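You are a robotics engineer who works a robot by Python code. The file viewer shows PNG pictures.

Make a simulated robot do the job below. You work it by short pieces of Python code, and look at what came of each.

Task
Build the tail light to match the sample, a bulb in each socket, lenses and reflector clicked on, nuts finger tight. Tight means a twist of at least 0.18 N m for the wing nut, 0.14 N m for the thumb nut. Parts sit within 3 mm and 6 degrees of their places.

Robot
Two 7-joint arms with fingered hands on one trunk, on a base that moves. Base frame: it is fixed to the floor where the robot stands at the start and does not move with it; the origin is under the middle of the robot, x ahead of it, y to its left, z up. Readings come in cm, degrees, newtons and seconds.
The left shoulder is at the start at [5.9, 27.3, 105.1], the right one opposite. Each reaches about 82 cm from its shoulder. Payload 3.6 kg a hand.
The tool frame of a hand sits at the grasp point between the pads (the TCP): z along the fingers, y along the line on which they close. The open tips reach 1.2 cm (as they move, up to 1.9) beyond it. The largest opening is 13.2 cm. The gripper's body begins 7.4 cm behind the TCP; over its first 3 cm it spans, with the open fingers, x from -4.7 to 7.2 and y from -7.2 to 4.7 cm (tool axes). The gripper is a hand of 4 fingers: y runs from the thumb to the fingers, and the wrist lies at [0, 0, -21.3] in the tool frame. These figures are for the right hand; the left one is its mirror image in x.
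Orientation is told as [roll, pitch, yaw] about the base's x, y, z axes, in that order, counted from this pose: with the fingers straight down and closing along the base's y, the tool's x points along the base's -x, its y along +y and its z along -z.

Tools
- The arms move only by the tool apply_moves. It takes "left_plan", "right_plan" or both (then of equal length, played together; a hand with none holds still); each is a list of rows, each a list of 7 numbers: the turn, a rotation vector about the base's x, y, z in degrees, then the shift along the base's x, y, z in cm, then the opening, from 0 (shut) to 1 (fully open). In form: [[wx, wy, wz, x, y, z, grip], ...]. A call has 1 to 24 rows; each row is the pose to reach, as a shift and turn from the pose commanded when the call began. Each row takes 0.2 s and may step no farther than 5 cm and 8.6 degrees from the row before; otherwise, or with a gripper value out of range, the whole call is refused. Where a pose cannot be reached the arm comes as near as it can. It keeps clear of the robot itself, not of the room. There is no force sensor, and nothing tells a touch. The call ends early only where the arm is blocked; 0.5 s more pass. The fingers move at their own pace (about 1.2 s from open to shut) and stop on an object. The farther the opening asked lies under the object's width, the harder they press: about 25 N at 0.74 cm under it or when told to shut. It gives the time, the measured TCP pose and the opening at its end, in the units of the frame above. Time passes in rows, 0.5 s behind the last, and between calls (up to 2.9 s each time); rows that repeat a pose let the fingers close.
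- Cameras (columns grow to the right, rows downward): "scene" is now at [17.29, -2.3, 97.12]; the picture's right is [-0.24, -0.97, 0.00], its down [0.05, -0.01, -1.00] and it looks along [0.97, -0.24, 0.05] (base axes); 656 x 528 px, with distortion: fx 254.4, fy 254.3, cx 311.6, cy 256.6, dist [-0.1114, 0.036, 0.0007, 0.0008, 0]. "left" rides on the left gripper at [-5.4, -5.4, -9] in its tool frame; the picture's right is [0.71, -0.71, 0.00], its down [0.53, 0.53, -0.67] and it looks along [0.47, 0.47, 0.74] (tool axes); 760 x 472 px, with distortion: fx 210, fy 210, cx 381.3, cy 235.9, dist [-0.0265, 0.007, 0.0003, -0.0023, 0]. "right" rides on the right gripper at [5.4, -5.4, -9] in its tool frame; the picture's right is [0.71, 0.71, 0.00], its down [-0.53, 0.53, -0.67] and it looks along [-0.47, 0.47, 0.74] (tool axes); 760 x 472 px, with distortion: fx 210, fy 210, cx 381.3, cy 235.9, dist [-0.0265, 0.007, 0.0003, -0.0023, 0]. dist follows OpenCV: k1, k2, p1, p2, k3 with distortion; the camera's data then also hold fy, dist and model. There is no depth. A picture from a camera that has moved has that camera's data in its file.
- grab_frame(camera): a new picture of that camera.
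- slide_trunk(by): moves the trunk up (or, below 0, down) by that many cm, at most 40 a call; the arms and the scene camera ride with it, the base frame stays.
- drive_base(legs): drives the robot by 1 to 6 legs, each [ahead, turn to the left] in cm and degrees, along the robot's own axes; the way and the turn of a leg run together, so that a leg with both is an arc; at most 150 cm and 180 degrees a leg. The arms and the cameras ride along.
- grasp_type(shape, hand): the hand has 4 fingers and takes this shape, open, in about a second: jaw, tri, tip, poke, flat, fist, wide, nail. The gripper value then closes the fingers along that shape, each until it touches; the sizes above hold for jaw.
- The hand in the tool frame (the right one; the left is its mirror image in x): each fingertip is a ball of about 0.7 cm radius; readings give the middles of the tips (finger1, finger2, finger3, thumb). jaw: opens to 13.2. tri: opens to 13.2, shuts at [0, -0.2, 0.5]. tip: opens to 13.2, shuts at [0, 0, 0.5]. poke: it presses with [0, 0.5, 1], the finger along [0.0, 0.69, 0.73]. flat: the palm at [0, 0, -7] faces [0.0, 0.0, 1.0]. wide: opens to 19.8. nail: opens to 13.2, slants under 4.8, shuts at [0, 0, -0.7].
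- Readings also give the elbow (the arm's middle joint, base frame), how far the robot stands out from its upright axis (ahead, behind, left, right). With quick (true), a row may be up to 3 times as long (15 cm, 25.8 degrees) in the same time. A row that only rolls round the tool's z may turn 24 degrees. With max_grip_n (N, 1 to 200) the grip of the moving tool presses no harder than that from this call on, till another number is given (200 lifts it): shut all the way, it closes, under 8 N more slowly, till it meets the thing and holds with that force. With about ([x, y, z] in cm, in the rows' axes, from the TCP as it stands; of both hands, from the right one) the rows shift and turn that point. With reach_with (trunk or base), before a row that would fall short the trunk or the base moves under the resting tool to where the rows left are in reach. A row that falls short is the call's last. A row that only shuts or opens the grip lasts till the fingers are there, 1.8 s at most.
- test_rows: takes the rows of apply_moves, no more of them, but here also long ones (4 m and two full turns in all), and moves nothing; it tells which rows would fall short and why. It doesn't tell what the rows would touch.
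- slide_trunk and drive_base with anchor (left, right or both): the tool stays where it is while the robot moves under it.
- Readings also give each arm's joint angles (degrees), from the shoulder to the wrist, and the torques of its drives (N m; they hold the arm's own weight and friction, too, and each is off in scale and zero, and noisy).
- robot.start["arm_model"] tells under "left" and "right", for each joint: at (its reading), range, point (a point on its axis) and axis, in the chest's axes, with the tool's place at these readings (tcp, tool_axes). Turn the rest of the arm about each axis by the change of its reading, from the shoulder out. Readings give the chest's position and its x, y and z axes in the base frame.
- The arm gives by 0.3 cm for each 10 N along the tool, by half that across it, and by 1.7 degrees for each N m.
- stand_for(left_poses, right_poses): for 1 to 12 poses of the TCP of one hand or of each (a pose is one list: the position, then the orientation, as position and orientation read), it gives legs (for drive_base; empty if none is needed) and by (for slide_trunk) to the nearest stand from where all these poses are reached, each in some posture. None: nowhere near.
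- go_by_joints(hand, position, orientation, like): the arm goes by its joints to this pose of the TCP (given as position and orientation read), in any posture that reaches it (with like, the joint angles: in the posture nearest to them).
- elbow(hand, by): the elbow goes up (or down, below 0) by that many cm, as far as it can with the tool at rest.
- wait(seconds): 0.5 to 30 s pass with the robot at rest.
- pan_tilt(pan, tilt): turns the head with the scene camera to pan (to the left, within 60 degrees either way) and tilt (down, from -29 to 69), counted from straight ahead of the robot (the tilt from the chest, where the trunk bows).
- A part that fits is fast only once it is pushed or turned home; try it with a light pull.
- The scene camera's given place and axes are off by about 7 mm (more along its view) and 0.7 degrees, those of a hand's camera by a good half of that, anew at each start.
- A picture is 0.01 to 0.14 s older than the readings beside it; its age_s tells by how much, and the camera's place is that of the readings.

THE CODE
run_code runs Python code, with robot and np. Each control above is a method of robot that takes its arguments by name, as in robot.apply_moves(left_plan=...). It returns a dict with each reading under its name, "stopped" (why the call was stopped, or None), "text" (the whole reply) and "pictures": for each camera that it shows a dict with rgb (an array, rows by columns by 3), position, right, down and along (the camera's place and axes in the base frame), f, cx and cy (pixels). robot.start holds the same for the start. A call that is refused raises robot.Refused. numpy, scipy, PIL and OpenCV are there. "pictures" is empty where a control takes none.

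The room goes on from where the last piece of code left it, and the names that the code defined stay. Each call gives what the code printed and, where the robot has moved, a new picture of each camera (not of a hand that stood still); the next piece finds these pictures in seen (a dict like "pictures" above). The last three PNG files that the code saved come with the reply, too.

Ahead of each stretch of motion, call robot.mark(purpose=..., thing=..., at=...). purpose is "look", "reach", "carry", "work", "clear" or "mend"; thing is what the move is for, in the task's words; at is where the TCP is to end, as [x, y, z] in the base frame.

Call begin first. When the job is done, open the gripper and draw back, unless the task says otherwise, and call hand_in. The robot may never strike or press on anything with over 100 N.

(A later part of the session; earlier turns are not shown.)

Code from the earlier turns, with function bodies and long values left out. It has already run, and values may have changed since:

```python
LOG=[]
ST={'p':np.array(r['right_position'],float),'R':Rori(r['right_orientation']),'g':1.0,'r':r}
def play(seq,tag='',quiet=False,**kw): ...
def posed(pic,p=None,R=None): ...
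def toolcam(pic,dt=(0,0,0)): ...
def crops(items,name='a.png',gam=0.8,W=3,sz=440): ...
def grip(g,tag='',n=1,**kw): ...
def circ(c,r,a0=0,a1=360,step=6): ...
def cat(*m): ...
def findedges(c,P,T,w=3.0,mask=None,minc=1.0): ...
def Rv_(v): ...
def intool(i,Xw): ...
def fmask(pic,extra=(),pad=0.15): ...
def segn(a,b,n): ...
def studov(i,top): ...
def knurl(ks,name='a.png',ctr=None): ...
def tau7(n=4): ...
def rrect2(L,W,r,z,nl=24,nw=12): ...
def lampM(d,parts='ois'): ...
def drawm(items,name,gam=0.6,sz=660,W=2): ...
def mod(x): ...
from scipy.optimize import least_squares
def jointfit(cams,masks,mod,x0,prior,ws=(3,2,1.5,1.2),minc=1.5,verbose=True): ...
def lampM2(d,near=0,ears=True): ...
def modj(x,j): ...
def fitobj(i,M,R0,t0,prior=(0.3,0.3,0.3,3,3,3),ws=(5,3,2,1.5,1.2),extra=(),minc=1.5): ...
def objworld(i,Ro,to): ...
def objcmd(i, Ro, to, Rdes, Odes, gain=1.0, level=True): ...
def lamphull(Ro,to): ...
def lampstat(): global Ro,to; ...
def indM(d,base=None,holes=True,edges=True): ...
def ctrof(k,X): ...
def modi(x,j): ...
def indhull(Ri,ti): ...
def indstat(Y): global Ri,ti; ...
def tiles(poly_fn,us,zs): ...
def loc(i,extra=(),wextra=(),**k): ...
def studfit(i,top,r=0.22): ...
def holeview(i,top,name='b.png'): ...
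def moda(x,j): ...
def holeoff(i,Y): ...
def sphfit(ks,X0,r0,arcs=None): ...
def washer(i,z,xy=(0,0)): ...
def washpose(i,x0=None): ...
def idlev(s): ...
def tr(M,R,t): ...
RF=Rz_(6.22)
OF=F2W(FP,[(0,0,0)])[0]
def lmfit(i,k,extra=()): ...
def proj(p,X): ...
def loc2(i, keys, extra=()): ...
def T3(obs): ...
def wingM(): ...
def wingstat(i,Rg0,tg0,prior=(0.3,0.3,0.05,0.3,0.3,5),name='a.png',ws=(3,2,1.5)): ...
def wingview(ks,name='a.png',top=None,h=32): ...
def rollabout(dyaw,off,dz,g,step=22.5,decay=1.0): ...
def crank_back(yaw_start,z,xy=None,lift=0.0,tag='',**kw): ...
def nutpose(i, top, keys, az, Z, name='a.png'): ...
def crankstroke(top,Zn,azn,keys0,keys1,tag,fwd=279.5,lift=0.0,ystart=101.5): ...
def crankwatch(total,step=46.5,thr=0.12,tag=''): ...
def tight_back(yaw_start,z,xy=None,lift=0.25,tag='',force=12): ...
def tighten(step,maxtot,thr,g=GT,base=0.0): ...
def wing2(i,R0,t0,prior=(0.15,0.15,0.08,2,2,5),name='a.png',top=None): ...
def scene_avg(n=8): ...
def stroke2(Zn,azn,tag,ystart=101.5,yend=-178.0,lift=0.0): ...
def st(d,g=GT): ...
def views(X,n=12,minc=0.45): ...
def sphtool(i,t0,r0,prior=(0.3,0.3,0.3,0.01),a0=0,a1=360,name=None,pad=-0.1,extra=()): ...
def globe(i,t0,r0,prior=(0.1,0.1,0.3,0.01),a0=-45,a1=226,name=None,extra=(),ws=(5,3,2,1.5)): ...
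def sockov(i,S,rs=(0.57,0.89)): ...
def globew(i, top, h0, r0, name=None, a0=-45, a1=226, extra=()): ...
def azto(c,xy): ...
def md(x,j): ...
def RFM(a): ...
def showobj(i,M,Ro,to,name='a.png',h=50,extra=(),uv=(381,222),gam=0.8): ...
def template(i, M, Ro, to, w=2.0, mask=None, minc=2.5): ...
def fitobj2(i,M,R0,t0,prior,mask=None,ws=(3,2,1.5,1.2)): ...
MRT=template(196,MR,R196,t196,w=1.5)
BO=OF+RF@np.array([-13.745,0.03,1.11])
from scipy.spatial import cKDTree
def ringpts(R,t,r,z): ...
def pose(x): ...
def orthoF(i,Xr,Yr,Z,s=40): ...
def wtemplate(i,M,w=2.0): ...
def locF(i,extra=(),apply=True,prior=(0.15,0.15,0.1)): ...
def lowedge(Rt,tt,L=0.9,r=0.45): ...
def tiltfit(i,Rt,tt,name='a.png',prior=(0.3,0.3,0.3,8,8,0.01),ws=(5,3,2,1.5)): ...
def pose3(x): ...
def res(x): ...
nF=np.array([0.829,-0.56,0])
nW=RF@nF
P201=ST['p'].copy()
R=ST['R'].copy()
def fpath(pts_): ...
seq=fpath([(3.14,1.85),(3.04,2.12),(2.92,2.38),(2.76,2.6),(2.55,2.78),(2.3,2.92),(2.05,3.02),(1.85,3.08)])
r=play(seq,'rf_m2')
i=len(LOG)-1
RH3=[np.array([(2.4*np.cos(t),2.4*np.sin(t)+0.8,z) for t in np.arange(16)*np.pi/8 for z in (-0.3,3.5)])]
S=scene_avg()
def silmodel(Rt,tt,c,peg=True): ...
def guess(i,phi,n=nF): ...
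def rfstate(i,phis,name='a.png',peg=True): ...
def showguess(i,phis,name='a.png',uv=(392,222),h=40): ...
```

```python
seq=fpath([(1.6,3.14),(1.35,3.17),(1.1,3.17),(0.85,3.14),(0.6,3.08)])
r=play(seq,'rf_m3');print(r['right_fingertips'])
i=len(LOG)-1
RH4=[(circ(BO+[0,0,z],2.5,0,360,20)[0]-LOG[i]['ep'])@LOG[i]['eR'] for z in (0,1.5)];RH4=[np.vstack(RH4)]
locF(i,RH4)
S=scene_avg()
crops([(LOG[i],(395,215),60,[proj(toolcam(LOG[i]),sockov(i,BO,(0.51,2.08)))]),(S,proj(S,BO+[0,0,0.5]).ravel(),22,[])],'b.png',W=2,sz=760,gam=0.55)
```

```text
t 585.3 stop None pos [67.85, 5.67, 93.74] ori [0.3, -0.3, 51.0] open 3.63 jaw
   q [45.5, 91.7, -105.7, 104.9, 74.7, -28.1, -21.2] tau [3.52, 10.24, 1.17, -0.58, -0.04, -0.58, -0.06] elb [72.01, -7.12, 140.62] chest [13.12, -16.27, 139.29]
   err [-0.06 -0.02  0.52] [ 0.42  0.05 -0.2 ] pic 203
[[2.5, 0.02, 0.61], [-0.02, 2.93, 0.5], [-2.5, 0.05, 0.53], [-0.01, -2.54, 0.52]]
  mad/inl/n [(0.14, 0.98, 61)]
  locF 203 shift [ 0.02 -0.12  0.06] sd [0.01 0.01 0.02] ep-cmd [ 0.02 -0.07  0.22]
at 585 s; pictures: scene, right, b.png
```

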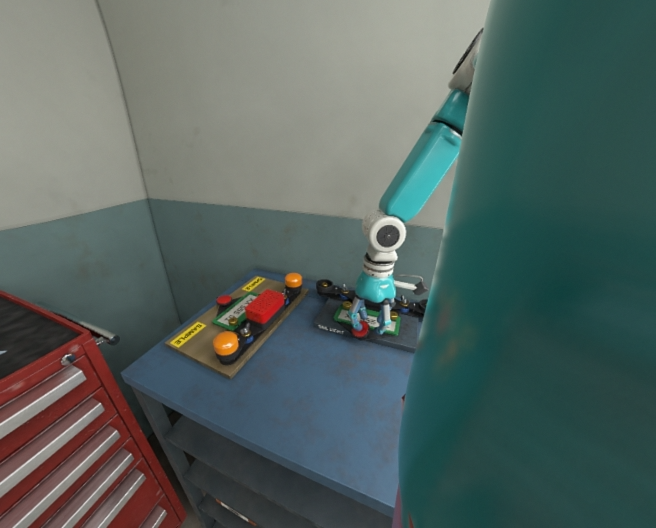

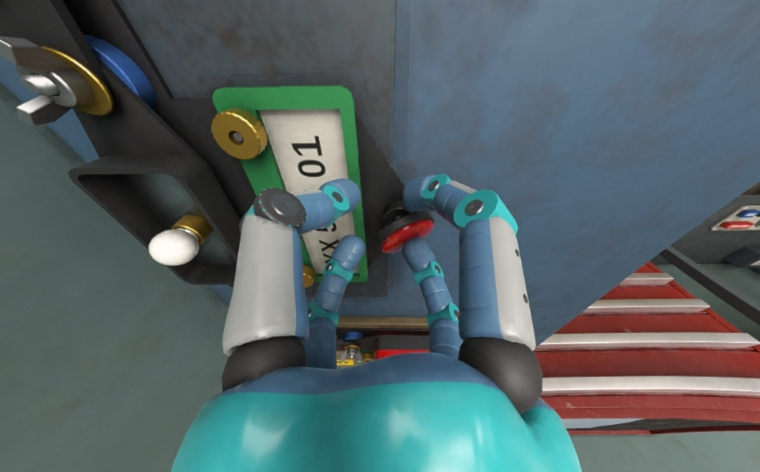

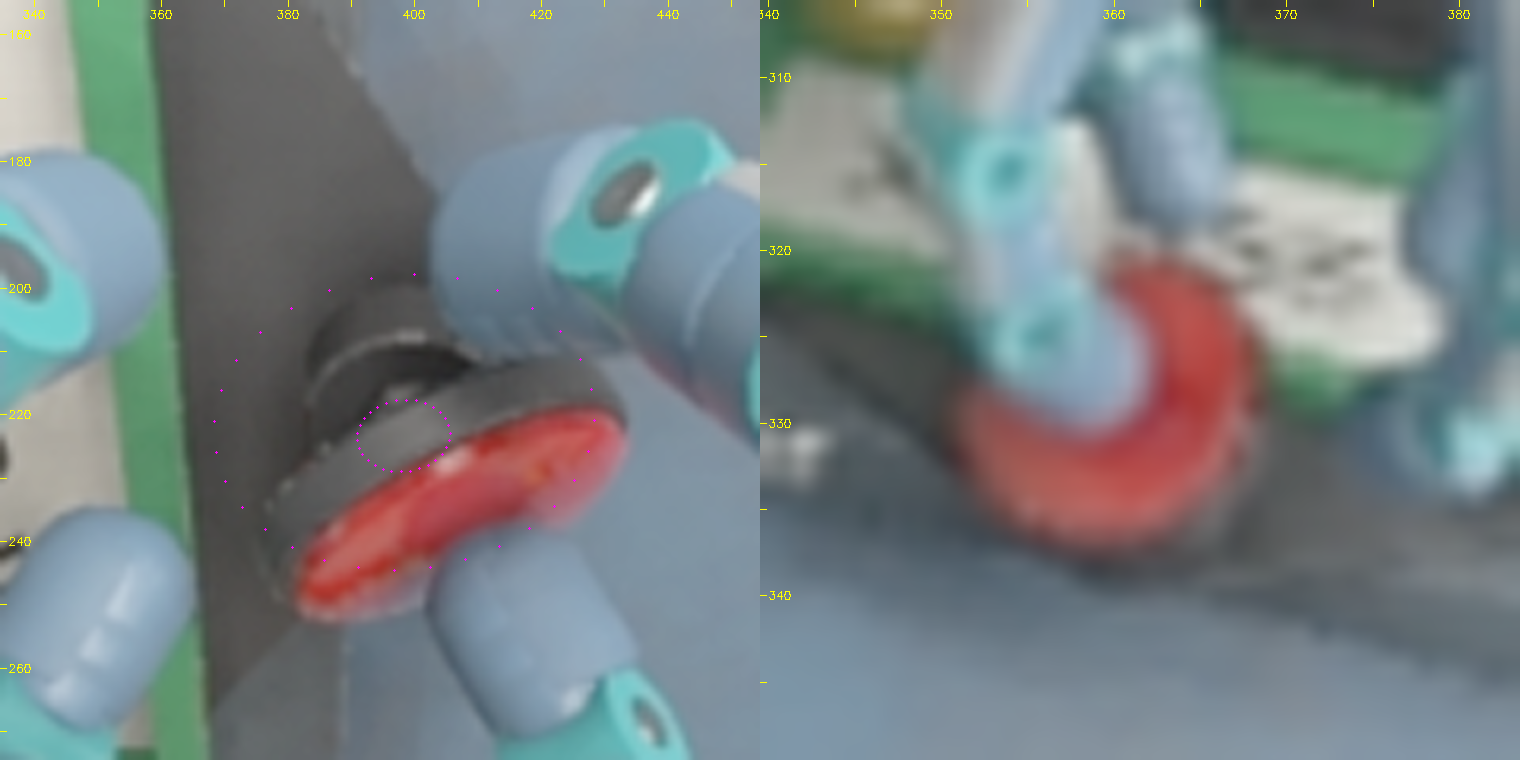

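```python
i=203;c=toolcam(LOG[i])
redb=np.array([(382,250),(384,245.5),(389,239.5),(396,233),(404,227),(412,222.5),(420,219.8),(427,219.3),(432,221.5)],float)
far=np.array([(433.3,226),(430,232),(424,237),(400,250),(393,252),(386,252.3)],float)
bot=np.array([(376.5,237),(379,232),(385,225.5),(392,220.5),(400,216),(409,212.5),(418,211)],float)
def res(x):
    R_,t_=pose3(x);o=[]
    for pts_,r_,z in ((redb,1.88,0.47),(far,1.94,0.67),(bot,2.08,0)):
        o.append(cKDTree(proj(c,ringpts(R_,t_,r_,z))).query(pts_)[0])
    return np.concatenate(o)
sols=[]
for phi in (30,40,50):
    R0,t0=guess(i,phi);u=R0[:,2];rv=np.cross([0,0,-1],u);rv=rv/np.linalg.norm(rv)*phi
    sols.append(least_squares(res,np.r_[t0,rv[:2]],x_scale=[.1,.1,.1,3,3]))
mF=np.array([-nF[1],nF[0],0]);al=lambda v:np.array([-v@nF,v@mF,v[2]]).round(2)
for s in sols:
    R_,t_=pose3(s.x);Rw,tw=objworld(i,R_,t_);Rf_=RF.T@Rw;tf=RF.T@(tw-BO)
    print(round(s.cost,2),'tilt %.1f'%np.degrees(np.arccos(Rf_[2,2])),'centre',al(tf),'up',al(Rf_[:,2]),'peg tip',al(tf-0.92*Rf_[:,2]))
for tip in LOG[i]['r']['right_fingertips']:
    q=R_.T@(np.array(tip)-t_);print('  finger',al(RF.T@(LOG[i]['ep']+LOG[i]['eR']@tip-BO)),'in disc',q.round(2))
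crops([(LOG[i],(405,228),36,[proj(c,np.vstack([ringpts(R_,t_,2.08,0)[::10],ringpts(R_,t_,1.88,.47)[::10],ringpts(R_,t_,1.94,.67)[::10]])),proj(c,np.vstack([ringpts(R_,t_,.44,0)[::30],ringpts(R_,t_,.44,-.92)[::30]])),proj(c,sockov(i,BO,(0.51,1.08)))])],'b.png',W=1,sz=800,gam=0.55)
showguess(203,(34,40,46),uv=(405,228),h=36)
```

```text
17.01 tilt 34.9 centre [ 0.13 -0.32  0.86] up [0.57 0.07 0.82] peg tip [-0.39 -0.38  0.1 ]
16.99 tilt 35.0 centre [ 0.12 -0.33  0.87] up [0.57 0.07 0.82] peg tip [-0.4  -0.4   0.12]
16.99 tilt 35.0 centre [ 0.12 -0.33  0.87] up [0.57 0.07 0.82] peg tip [-0.4  -0.4   0.12]
  finger [-1.34 -3.04  2.01] in disc [ 2.35  2.29 -0.09]
  finger [ 1.03 -0.    2.16] in disc [-0.21 -0.05  1.59]
  finger [-2.28  1.87  2.12] in disc [-2.65  2.26 -0.18]
  finger [-4.33 -1.07  2.1 ] in disc [-0.14  4.4  -1.58]
at 585 s; pictures: b.png, a.png
```

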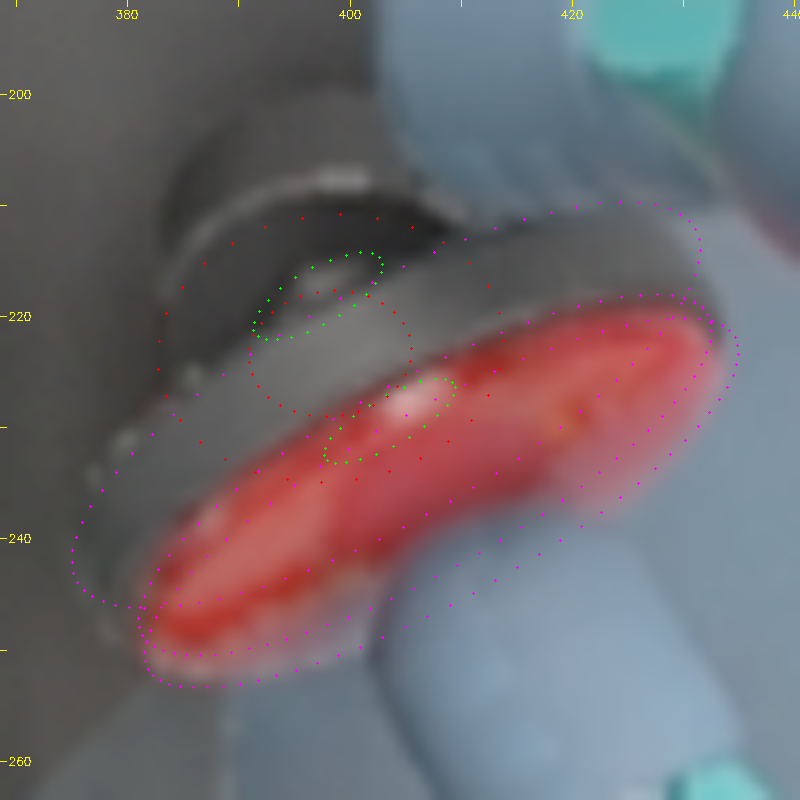

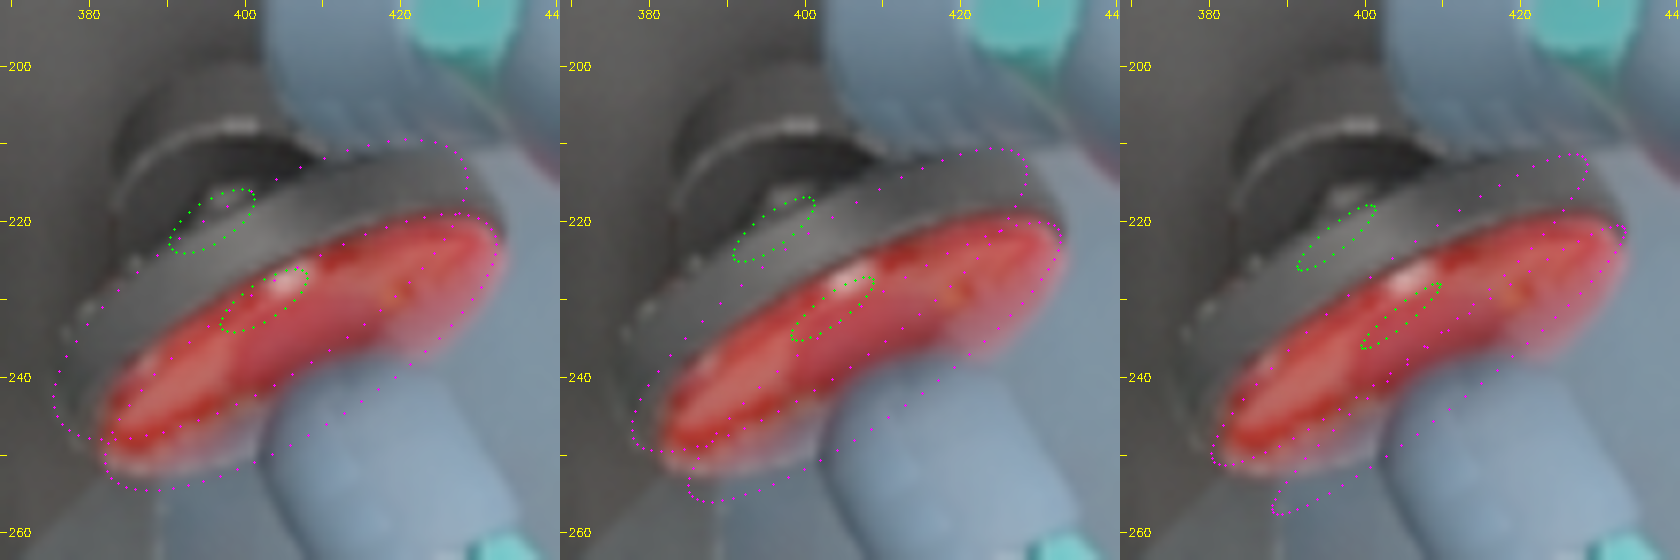

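```python
seq=fpath([(0.95,3.12),(1.05,3.3),(0.75,3.62),(0.3,3.9)])
r=play(seq,'rf_m4');print(r['right_fingertips'])
i=len(LOG)-1
RH4=[np.vstack([(circ(BO+[0,0,z],2.5,0,360,20)[0]-LOG[i]['ep'])@LOG[i]['eR'] for z in (0,1.5)])]
locF(i,RH4)
S=scene_avg()
crops([(LOG[i],(402,220),42,[proj(toolcam(LOG[i]),sockov(i,BO,(0.51,1.08)))]),(S,proj(S,BO+[0,0,0.5]).ravel(),22,[])],'b.png',W=2,sz=760,gam=0.55)
```

```text
t 586.6 stop None pos [68.06, 5.4, 94.39] ori [0.2, -0.1, 51.0] open 3.55 jaw
   q [45.8, 93.0, -105.5, 106.0, 75.2, -28.9, -21.9] tau [5.13, 9.38, 2.52, 0.18, 0.1, 0.01, -0.08] elb [72.41, -7.59, 141.34] chest [13.16, -16.28, 139.29]
   err [-0.12 -0.15  0.35] [ 0.2   0.09 -0.2 ] pic 204
[[2.5, 0.02, 0.61], [-0.03, 2.5, 0.61], [-2.5, 0.05, 0.53], [0.01, -2.51, 0.6]]
  mad/inl/n [(0.14, 0.99, 90)]
  locF 204 shift [-0.01  0.12  0.02] sd [0.01 0.01 0.02] ep-cmd [-0.05  0.1   0.09]
at 587 s; pictures: scene, right, b.png
```

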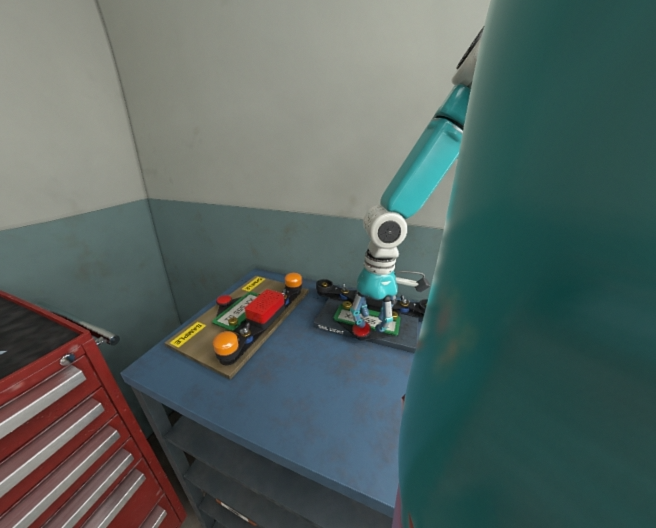

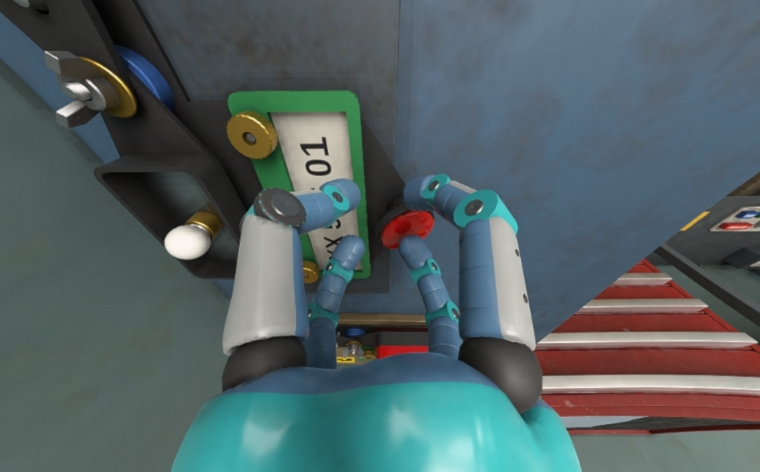

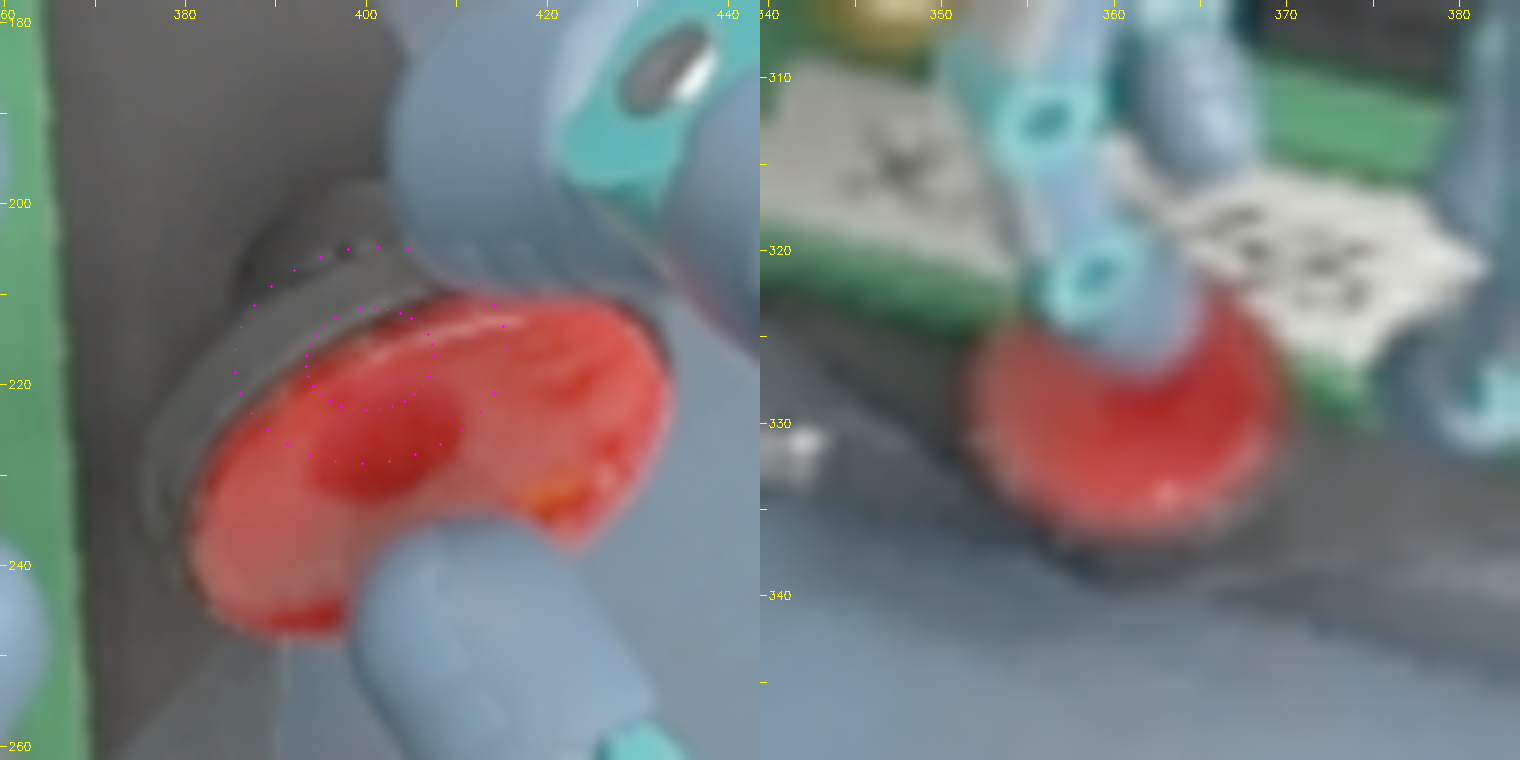

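```python
def rfstate2(i,starts,name='a.png',h=42):
    c=toolcam(LOG[i]);m=fmask(LOG[i],pad=-0.1);best=None
    for phi,hh in starts:
        ph=np.radians(phi);up_=-nF*np.sin(ph)+np.array([0,0,np.cos(ph)]);hi=nF*np.cos(ph)+np.array([0,0,np.sin(ph)])
        R0=LOG[i]['eR'].T@RF@np.c_[hi,np.cross(up_,hi),up_];t0=intool(i,BO+RF@(up_*hh))
        v=R0.T@(c['position']-t0);a=np.degrees(np.arctan2(v[1],v[0]))
        M=cat(circ((0,0,0),2.08,a-80,a+81,5),circ((0,0,0.47),1.88,a-75,a+76,5),circ((0,0,0.67),1.94,a+105,a+256,5))
        def md(x,j): return tr(M,R0@Rv_([x[3],x[4],0]),x[:3])
        x,sd=jointfit([c],[m],md,np.r_[t0,0,0],[.08,.08,.15,6,6],ws=(4,3,2,1.5),verbose=False)
        P,T=md(x,0);E,n,ok,g=findedges(c,P,T,1.2,m,1.5);e=np.abs(((proj(c,P[ok])-E[ok])*n[ok]).sum(1));sc=(e<0.5).sum()
        if best is None or sc>best[0]: best=(sc,R0@Rv_([x[3],x[4],0]),x[:3],P,len(P))
    sc,R_,t_,P,npt=best
    Rw,tw=objworld(i,R_,t_);Rf_=RF.T@Rw;tf=RF.T@(tw-BO)
    print('score',sc,'/',npt,'tilt %.1f'%np.degrees(np.arccos(Rf_[2,2])),'centre(a,l,h)',al(tf),'up',al(Rf_[:,2]),'peg tip',al(tf-0.92*Rf_[:,2]))
    for tip in LOG[i]['r']['right_fingertips']:
        q=R_.T@(np.array(tip)-t_);print('  finger',al(RF.T@(LOG[i]['ep']+LOG[i]['eR']@tip-BO)),'in disc',q.round(2))
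    if name: crops([(LOG[i],proj(c,t_+R_[:,2]*.3).ravel(),h,[proj(c,P)])],name,W=1,sz=720,gam=0.55)
    return R_,t_
Rt,tt=rfstate2(204,[(p_,h_) for p_ in (8,14,20,26) for h_ in (0.2,0.4,0.6)])
```

```text
score 44 / 95 tilt 22.0 centre(a,l,h) [ 0.19 -0.03  0.65] up [ 0.37 -0.05  0.93] peg tip [-0.15  0.02 -0.21]
  finger [-1.5  -2.92  2.72] in disc [ 2.33 -2.83  1.43]
  finger [0.44 0.05 2.73] in disc [0.54 0.17 2.02]
  finger [-2.44  2.    2.81] in disc [3.25 2.07 0.92]
  finger [-4.46 -0.96  2.72] in disc [ 5.09 -0.93  0.24]
at 587 s; pictures: a.png
```

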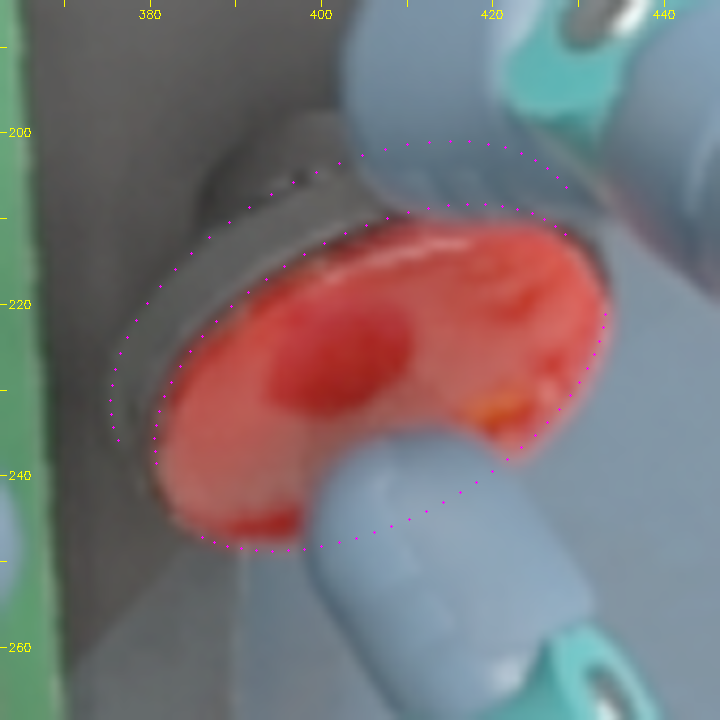

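```python
seq=fpath([(-0.1,4.0),(-0.5,3.9),(-0.65,3.68),(-0.8,3.47),(-0.95,3.27),(-1.05,3.1)])
r=play(seq,'rf_m5');print(r['right_fingertips'])
i=len(LOG)-1
RH4=[np.vstack([(circ(BO+[0,0,z],2.5,0,360,20)[0]-LOG[i]['ep'])@LOG[i]['eR'] for z in (0,1.2)])]
locF(i,RH4)
Rt,tt=rfstate2(i,[(p_,h_) for p_ in (0,6,12) for h_ in (0.0,0.2,0.4)])
```

```text
t 588.1 stop None pos [69.39, 4.96, 93.47] ori [0.2, -0.1, 51.0] open 3.59 jaw
   q [44.4, 92.4, -105.9, 103.3, 77.7, -26.7, -25.5] tau [4.66, 9.43, 2.51, 0.12, -0.07, -0.1, 0.01] elb [71.9, -7.79, 141.29] chest [13.17, -16.28, 139.29]
   err [0.02 0.04 0.23] [ 0.2   0.09 -0.2 ] pic 205
[[2.5, 0.02, 0.61], [0.03, 2.43, 0.58], [-2.5, 0.05, 0.53], [0.01, -2.51, 0.6]]
  mad/inl/n [(0.21, 0.76, 84)]
  locF 205 shift [-0.09  0.28 -0.65] sd [0.01 0.02 0.07] ep-cmd [-0.05  0.32 -0.65]
score 47 / 95 tilt 3.1 centre(a,l,h) [-0.05 -0.02 -0.24] up [ 0.05 -0.01  1.  ] peg tip [-0.1  -0.01 -1.16]
  finger [-2.75 -2.73  1.18] in disc [ 2.77 -2.7   1.3 ]
  finger [-0.86  0.17  1.23] in disc [0.89 0.19 1.42]
  finger [-3.69  2.19  1.27] in disc [3.72 2.21 1.3 ]
  finger [-5.71 -0.77  1.18] in disc [ 5.73 -0.75  1.13]
at 588 s; pictures: scene, right, a.png
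```

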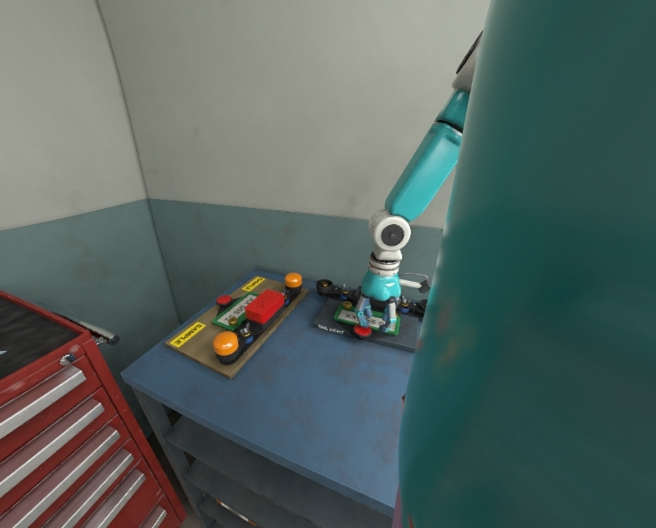

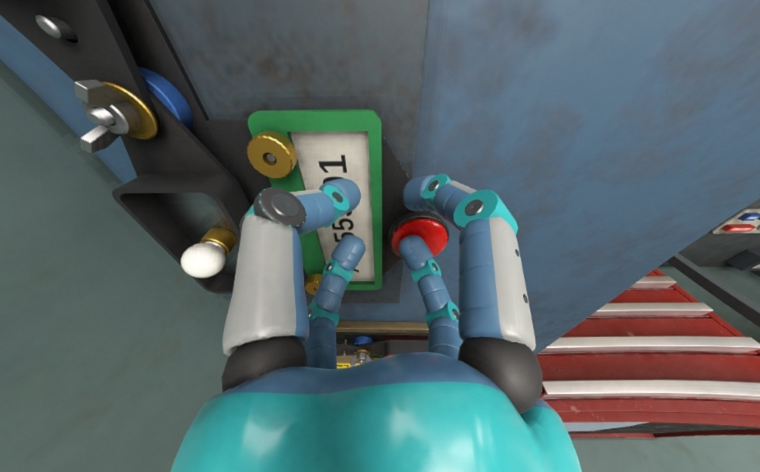

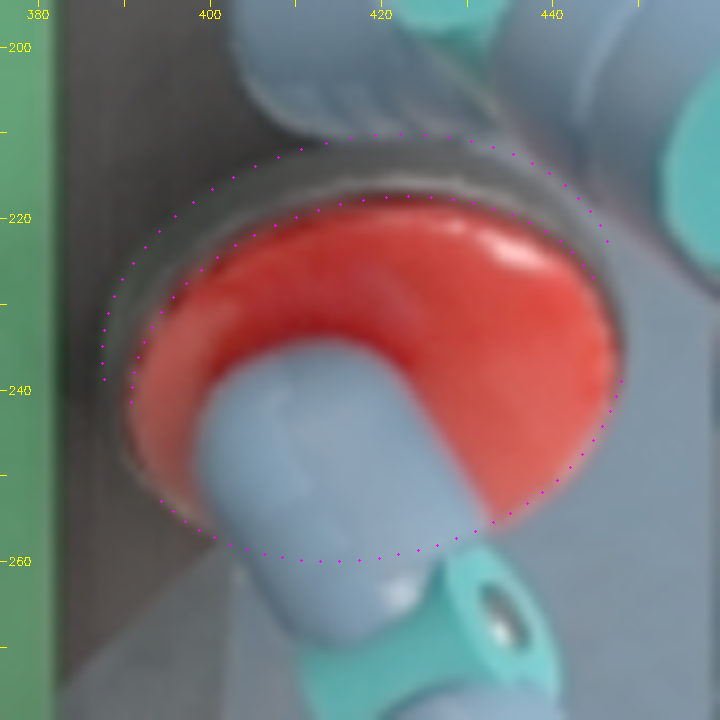

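```python
LOG[205]['ep']=LOG[205]['cp'].copy();print(LOG[205]['ep']-LOG[205]['cp0'])
loc2(205,['L','N2'],RH4)
locF(205,RH4,apply=False,prior=(0.05,0.05,0.02))
Rt,tt=rfstate2(205,[(p_,h_) for p_ in (0,5) for h_ in (0.0,0.2,0.4)])
```

```text
[0.04 0.04 0.  ]
 pic 205 rf_m5 [-0.02 -0.04  0.14 -0.08 -0.09  0.08] sd [0.01 0.02 0.02] 54 mad 0.20
  loc2 shift [-0.04  0.11 -0.13] sd [0.01 0.01 0.01] ep-cmd [-0.02  0.11  0.02]
  mad/inl/n [(0.19, 0.75, 85)]
  locF 205 shift [-0.03  0.08 -0.  ] sd [0.   0.01 0.02] ep-cmd [-0.02  0.11  0.02]
score 46 / 95 tilt 2.3 centre(a,l,h) [-0.12 -0.13  0.34] up [ 0.04 -0.    1.  ] peg tip [-0.16 -0.13 -0.58]
  finger [-2.88 -2.9   1.84] in disc [ 2.81 -2.77  1.39]
  finger [-0.99 -0.01  1.88] in disc [0.93 0.12 1.51]
  finger [-3.81  2.01  1.93] in disc [3.75 2.15 1.44]
  finger [-5.84 -0.95  1.85] in disc [ 5.78 -0.81  1.28]
at 588 s; pictures: a.png
```

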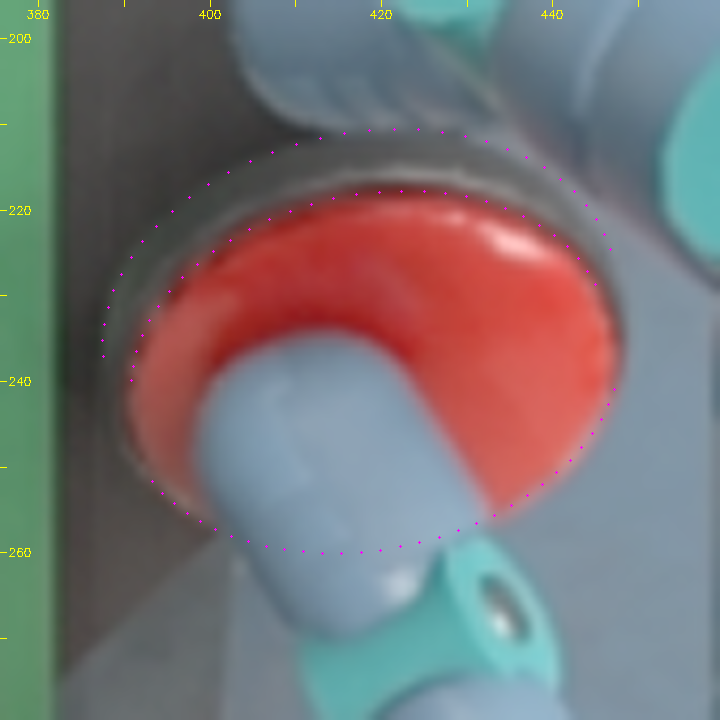

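```python
robot.mark(purpose='work',thing='reflector',at=[66.58,6.95,92.4])
xy=BO[:2]-[0.0,0.08];p=ST['p'].copy()
seq=[(np.r_[p[:2]+(xy-p[:2])*f,z],R,g_) for f,z,g_ in ((0.1,93.65,0.26),(0.4,93.8,0.18),(0.75,93.8,0.08),(1,93.7,0.0),(1,93.5,0.0))]
r=play(seq,'rf_top',max_grip_n=15);print(r['right_fingertips'])
def rfh(i,name=None,h0=0.1):
    # height of the reflector on the boss's axis
    loc2(i,['L','N2'],RHc);locF(i,RHc,prior=(0.05,0.05,0.03))
    c=posed(LOG[i]);m=fmask(LOG[i],pad=-0.05)
    def md(x,j): return tr(MRT,np.eye(3),BO+x)
    x,sd=jointfit([c],[m],md,[0,0,h0],[0.02,0.02,0.3],ws=(3,2,1.5))
    print('  reflector offset',x.round(3),'sd',sd.round(3));return x,proj(c,md(x,0)[0])
RHc=[np.array([(2.3*np.cos(t),2.3*np.sin(t),z) for t in np.arange(16)*np.pi/8 for z in (1.0,3.0)])]
i0=len(LOG)-1;xa,ova=rfh(i0)
r=play([(np.r_[xy,z],R,0.0) for z in (93.2,92.95,92.75,92.55,92.4)],'rf_press');print(r['right_fingertips'])
i=len(LOG)-1;xb,ovb=rfh(i)
crops([(LOG[i0],(381,208),50,[ova]),(LOG[i],(381,208),50,[ovb])],'a.png',W=2,sz=660,gam=0.6)
```

```text
t 589.9 stop None pos [66.61, 6.87, 93.76] ori [0.2, -0.1, 51.0] open 0.06 jaw
   q [48.6, 90.2, -107.3, 105.8, 73.1, -29.8, -17.6] tau [5.14, 8.77, 2.7, 0.4, 0.01, -0.06, -0.06] elb [71.8, -6.27, 140.36] chest [13.2, -16.23, 139.2]
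   err [ 0.03 -0.05  0.26] [ 0.2   0.09 -0.2 ] pic 206
[[0.85, 0.05, 0.63], [0.06, 0.83, 0.58], [-0.85, 0.06, 0.54], [0.01, -0.81, 0.57]]
 pic 206 rf_top [ 0.1  -0.06 -0.1   0.06  0.04  0.03] sd [0.02 0.02 0.04] 36 mad 0.20
  loc2 shift [-0.13  0.01  0.15] sd [0.01 0.01 0.01] ep-cmd [ 0.   -0.03  0.05]
  mad/inl/n [(0.11, 0.96, 98)]
  locF 206 shift [ 0.06  0.11 -0.04] sd [0.01 0.   0.01] ep-cmd [0.06 0.08 0.02]
  mad/inl/n [(0.07, 0.98, 41)]
  reflector offset [-0.02  0.    0.23] sd [0.01 0.02 0.04]
t 591.1 stop None pos [66.73, 6.82, 93.42] ori [0.0, -0.5, 51.0] open 0.0 jaw
   q [48.0, 89.5, -107.1, 104.9, 72.6, -29.4, -17.2] tau [1.6, 3.38, 0.55, 0.16, -0.06, 0.28, 0.01] elb [71.47, -5.89, 140.16] chest [13.02, -16.44, 139.24]
   err [ 0.15 -0.1   1.02] [ 0.39 -0.31 -0.2 ] pic 207
[[0.55, 0.03, 0.52], [-0.07, 0.4, 0.55], [-0.65, 0.01, 0.61], [-0.04, -0.45, 0.66]]
 pic 207 rf_press [ 0.09 -0.07 -0.08  0.05  0.02  0.06] sd [0.01 0.02 0.03] 39 mad 0.23
  loc2 shift [-0.08  0.09  0.12] sd [0.01 0.01 0.01] ep-cmd [0.11 0.08 0.75]
  mad/inl/n [(0.13, 0.95, 98)]
  locF 207 shift [-0.01  0.03  0.02] sd [0.01 0.   0.01] ep-cmd [0.1  0.11 0.77]
  mad/inl/n [(0.15, 0.81, 42)]
  reflector offset [-0.02 -0.    0.1 ] sd [0.01 0.02 0.04]
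at 592 s; pictures: scene, right, a.png
```

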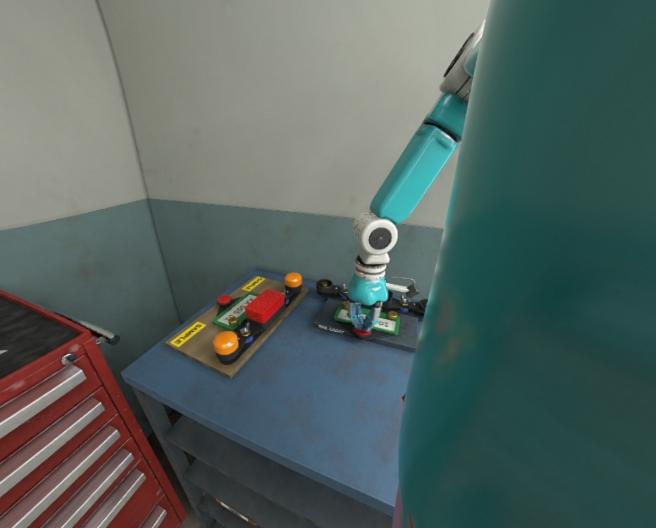

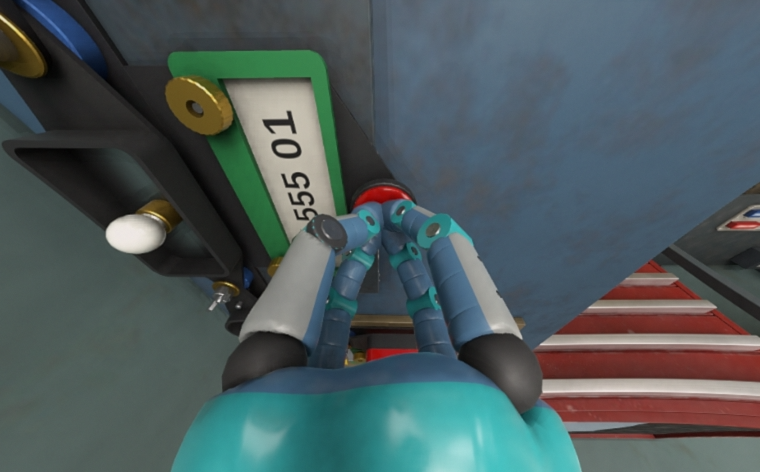

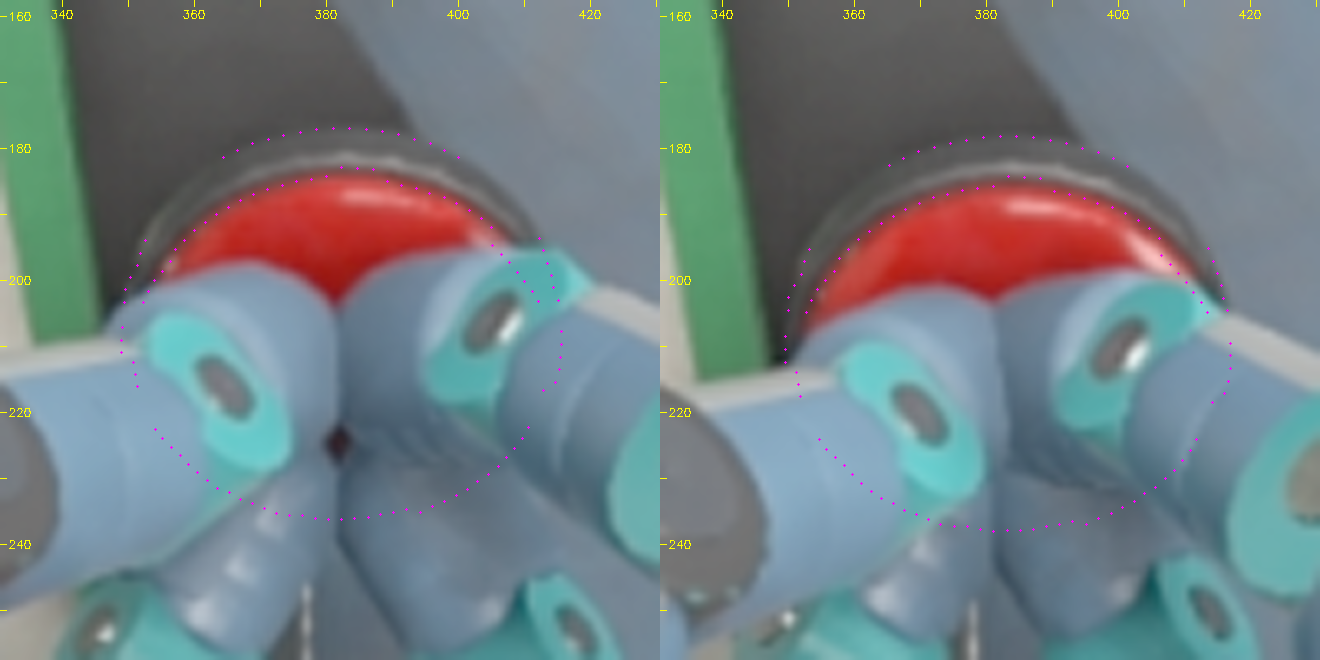

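```python
seq=[(np.r_[xy,z],R,g_) for z,g_ in ((93.0,0.0),(93.45,0.1),(93.4,0.28),(92.8,0.36),(92.1,0.36),(91.62,0.355))]
r=play(seq,'rf_p0',max_grip_n=15);print(r['right_fingertips'])
RHc=[np.array([(2.3*np.cos(t),2.3*np.sin(t),z) for t in np.arange(16)*np.pi/8 for z in (-0.3,1.3)])]
i0=len(LOG)-1;xa,ova=rfh(i0)
r=grip(0.29,'rf_p1',max_grip_n=2);print(r['right_fingertips'])
r=play([(np.r_[xy,z],R,0.29) for z in (91.78,91.95)],'rf_p2');print(r['right_fingertips'])
i=len(LOG)-1;xb,ovb=rfh(i)
crops([(LOG[i0],(381,222),50,[ova]),(LOG[i],(381,222),50,[ovb])],'a.png',W=2,sz=660,gam=0.6)
```

```text
t 593.8 stop None pos [66.44, 6.75, 91.83] ori [0.0, -0.1, 51.0] open 4.72 jaw
   q [46.4, 87.3, -107.0, 103.1, 71.5, -28.3, -16.0] tau [5.4, 9.02, 2.66, 0.43, -0.1, -0.12, -0.01] elb [71.65, -5.69, 139.06] chest [13.18, -16.3, 139.27]
   err [-0.14 -0.17  0.21] [ 0.08 -0.06 -0.2 ] pic 208
[[3.0, 0.01, 0.6], [-0.02, 2.99, 0.56], [-2.98, -0.05, 0.57], [-0.03, -2.94, 0.57]]
 pic 208 rf_p0 [ 0.06 -0.08  0.04  0.14  0.02 -0.  ] sd [0.01 0.02 0.02] 48 mad 0.32
  loc2 shift [-0.07  0.1  -0.07] sd [0.01 0.01 0.01] ep-cmd [-0.06 -0.05 -0.03]
  mad/inl/n [(0.2, 0.95, 94)]
  locF 208 shift [-0.04  0.03  0.05] sd [0.01 0.   0.01] ep-cmd [-0.09 -0.02  0.01]
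  mad/inl/n [(0.25, 0.77, 95)]
  reflector offset [-0.04 -0.03  0.16] sd [0.01 0.01 0.02]
t 597.2 stop None pos [66.52, 6.72, 91.84] ori [0.1, -0.2, 51.1] open 4.07 jaw
   q [46.4, 87.3, -107.0, 103.1, 71.6, -28.2, -16.2] tau [5.29, 10.01, 2.02, 0.18, -0.01, -0.38, -0.02] elb [71.65, -5.69, 139.06] chest [13.17, -16.28, 139.27]
   err [-0.06 -0.2   0.22] [ 0.22 -0.05 -0.1 ] pic 209
[[2.6, 0.04, 0.4], [-0.01, 2.69, 0.54], [-2.67, 0.03, 0.51], [0.05, -2.62, 0.49]]
t 598.0 stop None pos [66.68, 6.74, 91.86] ori [0.1, -0.2, 51.1] open 4.04 jaw
   q [46.6, 87.7, -106.9, 103.4, 71.9, -28.5, -16.5] tau [5.76, 10.54, 2.28, 0.1, 0.02, -0.45, -0.05] elb [71.62, -5.57, 139.29] chest [13.18, -16.27, 139.26]
   err [ 0.1  -0.18 -0.09] [ 0.22 -0.05 -0.1 ] pic 210
[[2.66, 0.04, 0.47], [-0.01, 2.69, 0.54], [-2.67, 0.03, 0.51], [0.05, -2.62, 0.49]]
 pic 210 rf_p2 [ 0.04 -0.04 -0.1   0.05  0.03  0.03] sd [0.01 0.02 0.03] 39 mad 0.17
  loc2 shift [-0.12  0.01  0.14] sd [0.01 0.01 0.01] ep-cmd [-0.03 -0.07 -0.09]
  mad/inl/n [(0.16, 0.88, 97)]
  locF 210 shift [0.02 0.1  0.01] sd [0.01 0.   0.01] ep-cmd [-0.02  0.03 -0.08]
  mad/inl/n [(0.2, 0.83, 75)]
  reflector offset [-0.06 -0.05  0.17] sd [0.01 0.02 0.02]
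at 599 s; pictures: scene, right, a.png
```

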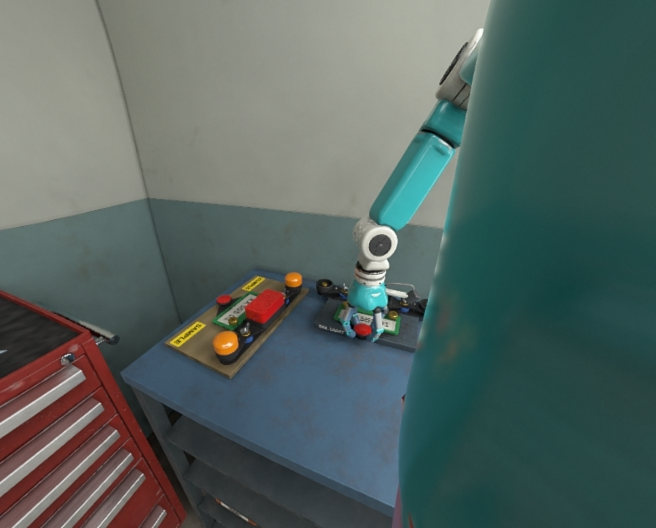

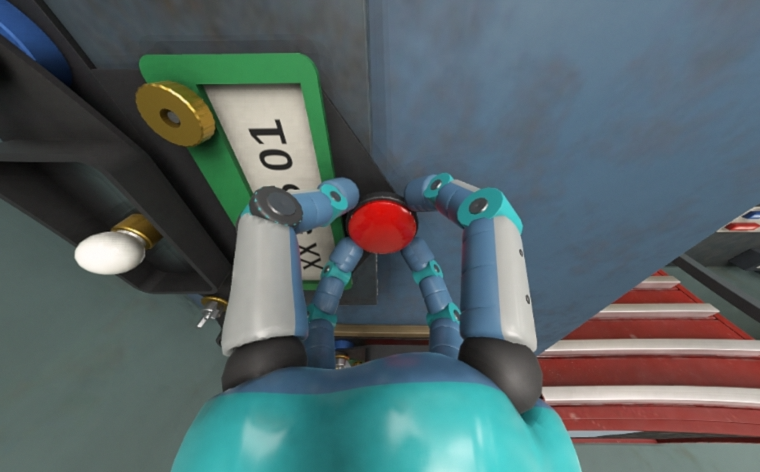

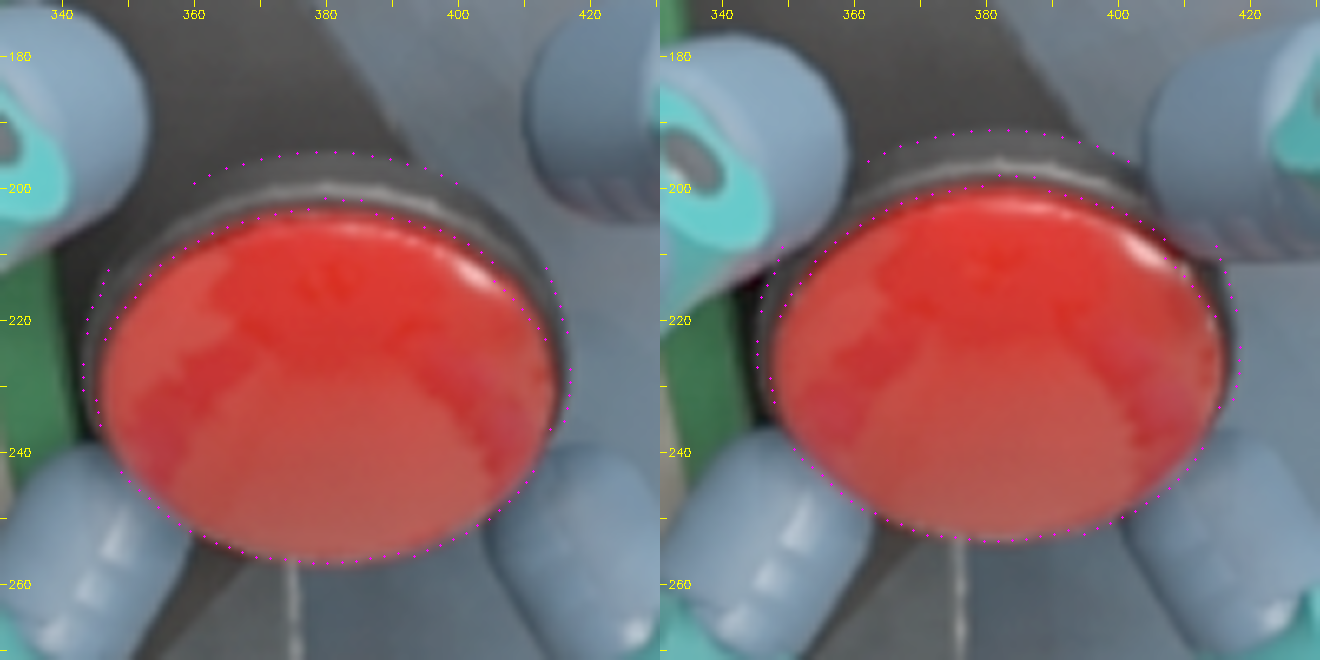

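```python
X=[57,-61.2,90.5]
cand=views(X,14,minc=0.3)
for c_ in cand: print(c_)
ks=[c_[1] for c_ in cand if c_[0]<32][:6]
crops([(LOG[k],ctrof(k,X),int(min(170,max(60,1900/np.linalg.norm(posed(LOG[k])['position']-X)))),[]) for k in ks],'a.png',W=3,sz=600,gam=0.7)
```

```text
(8.6, 71, 'th2_grip', [304.0, 90.0], 72)
(13.3, 70, 'th2_hover', [318.0, 80.0], 76)
(34.6, 89, 'indB_grip', [608.0, 342.0], 14)
(35.7, 88, 'indB_hover', [582.0, 309.0], 20)
(40.3, 3, 'partsA', [74.0, 231.0], 25)
(70.4, 79, 'th2_snug', [20.0, 371.0], 8)
(70.7, 80, 'th2_rel', [44.0, 359.0], 10)
(71.4, 141, 'wn1_t0', [54.0, 368.0], 9)
(71.8, 73, 'th2_on', [636.0, 381.0], 8)
(72.0, 72, 'th2_over', [626.0, 369.0], 10)
(82.0, 55, 'th1_on', [692.0, 382.0], 8)
(82.2, 54, 'th1_over', [681.0, 372.0], 9)
(82.7, 62, 'th1_g4', [627.0, 393.0], 7)
(82.9, 57, 'th1_back', [612.0, 393.0], 7)
at 599 s; pictures: a.png
```

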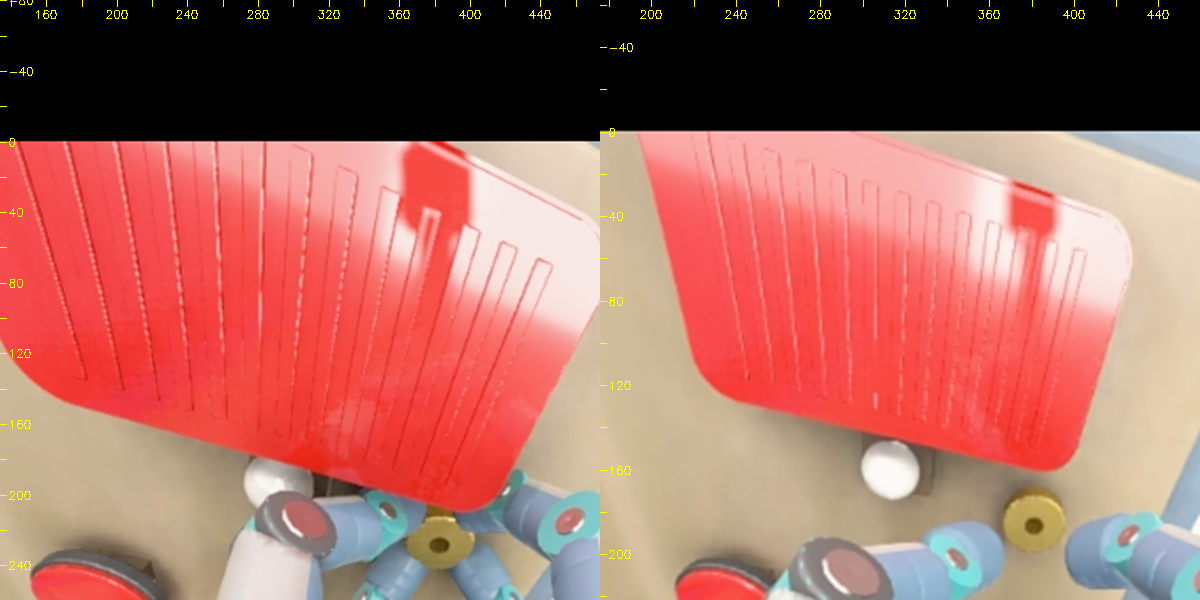

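```python
X=[57,-61.2,89.8]
crops([(LOG[115],ctrof(115,X),110,[]),(LOG[114],ctrof(114,X),100,[]),(LOG[4],ctrof(4,X),70,[]),(LOG[195],(560,40),140,[]),(LOG[43],ctrof(43,X),70,[]),(LOG[3],ctrof(3,X),75,[])],'a.png',W=3,sz=600,gam=0.7)
crops([(LOG[154],(120,340),120,[]),(LOG[161],(70,270),100,[]),(LOG[0],(380,236),236,[])],'b.png',W=3,sz=620,gam=0.6)
```

```text
at 599 s; pictures: a.png, b.png
```

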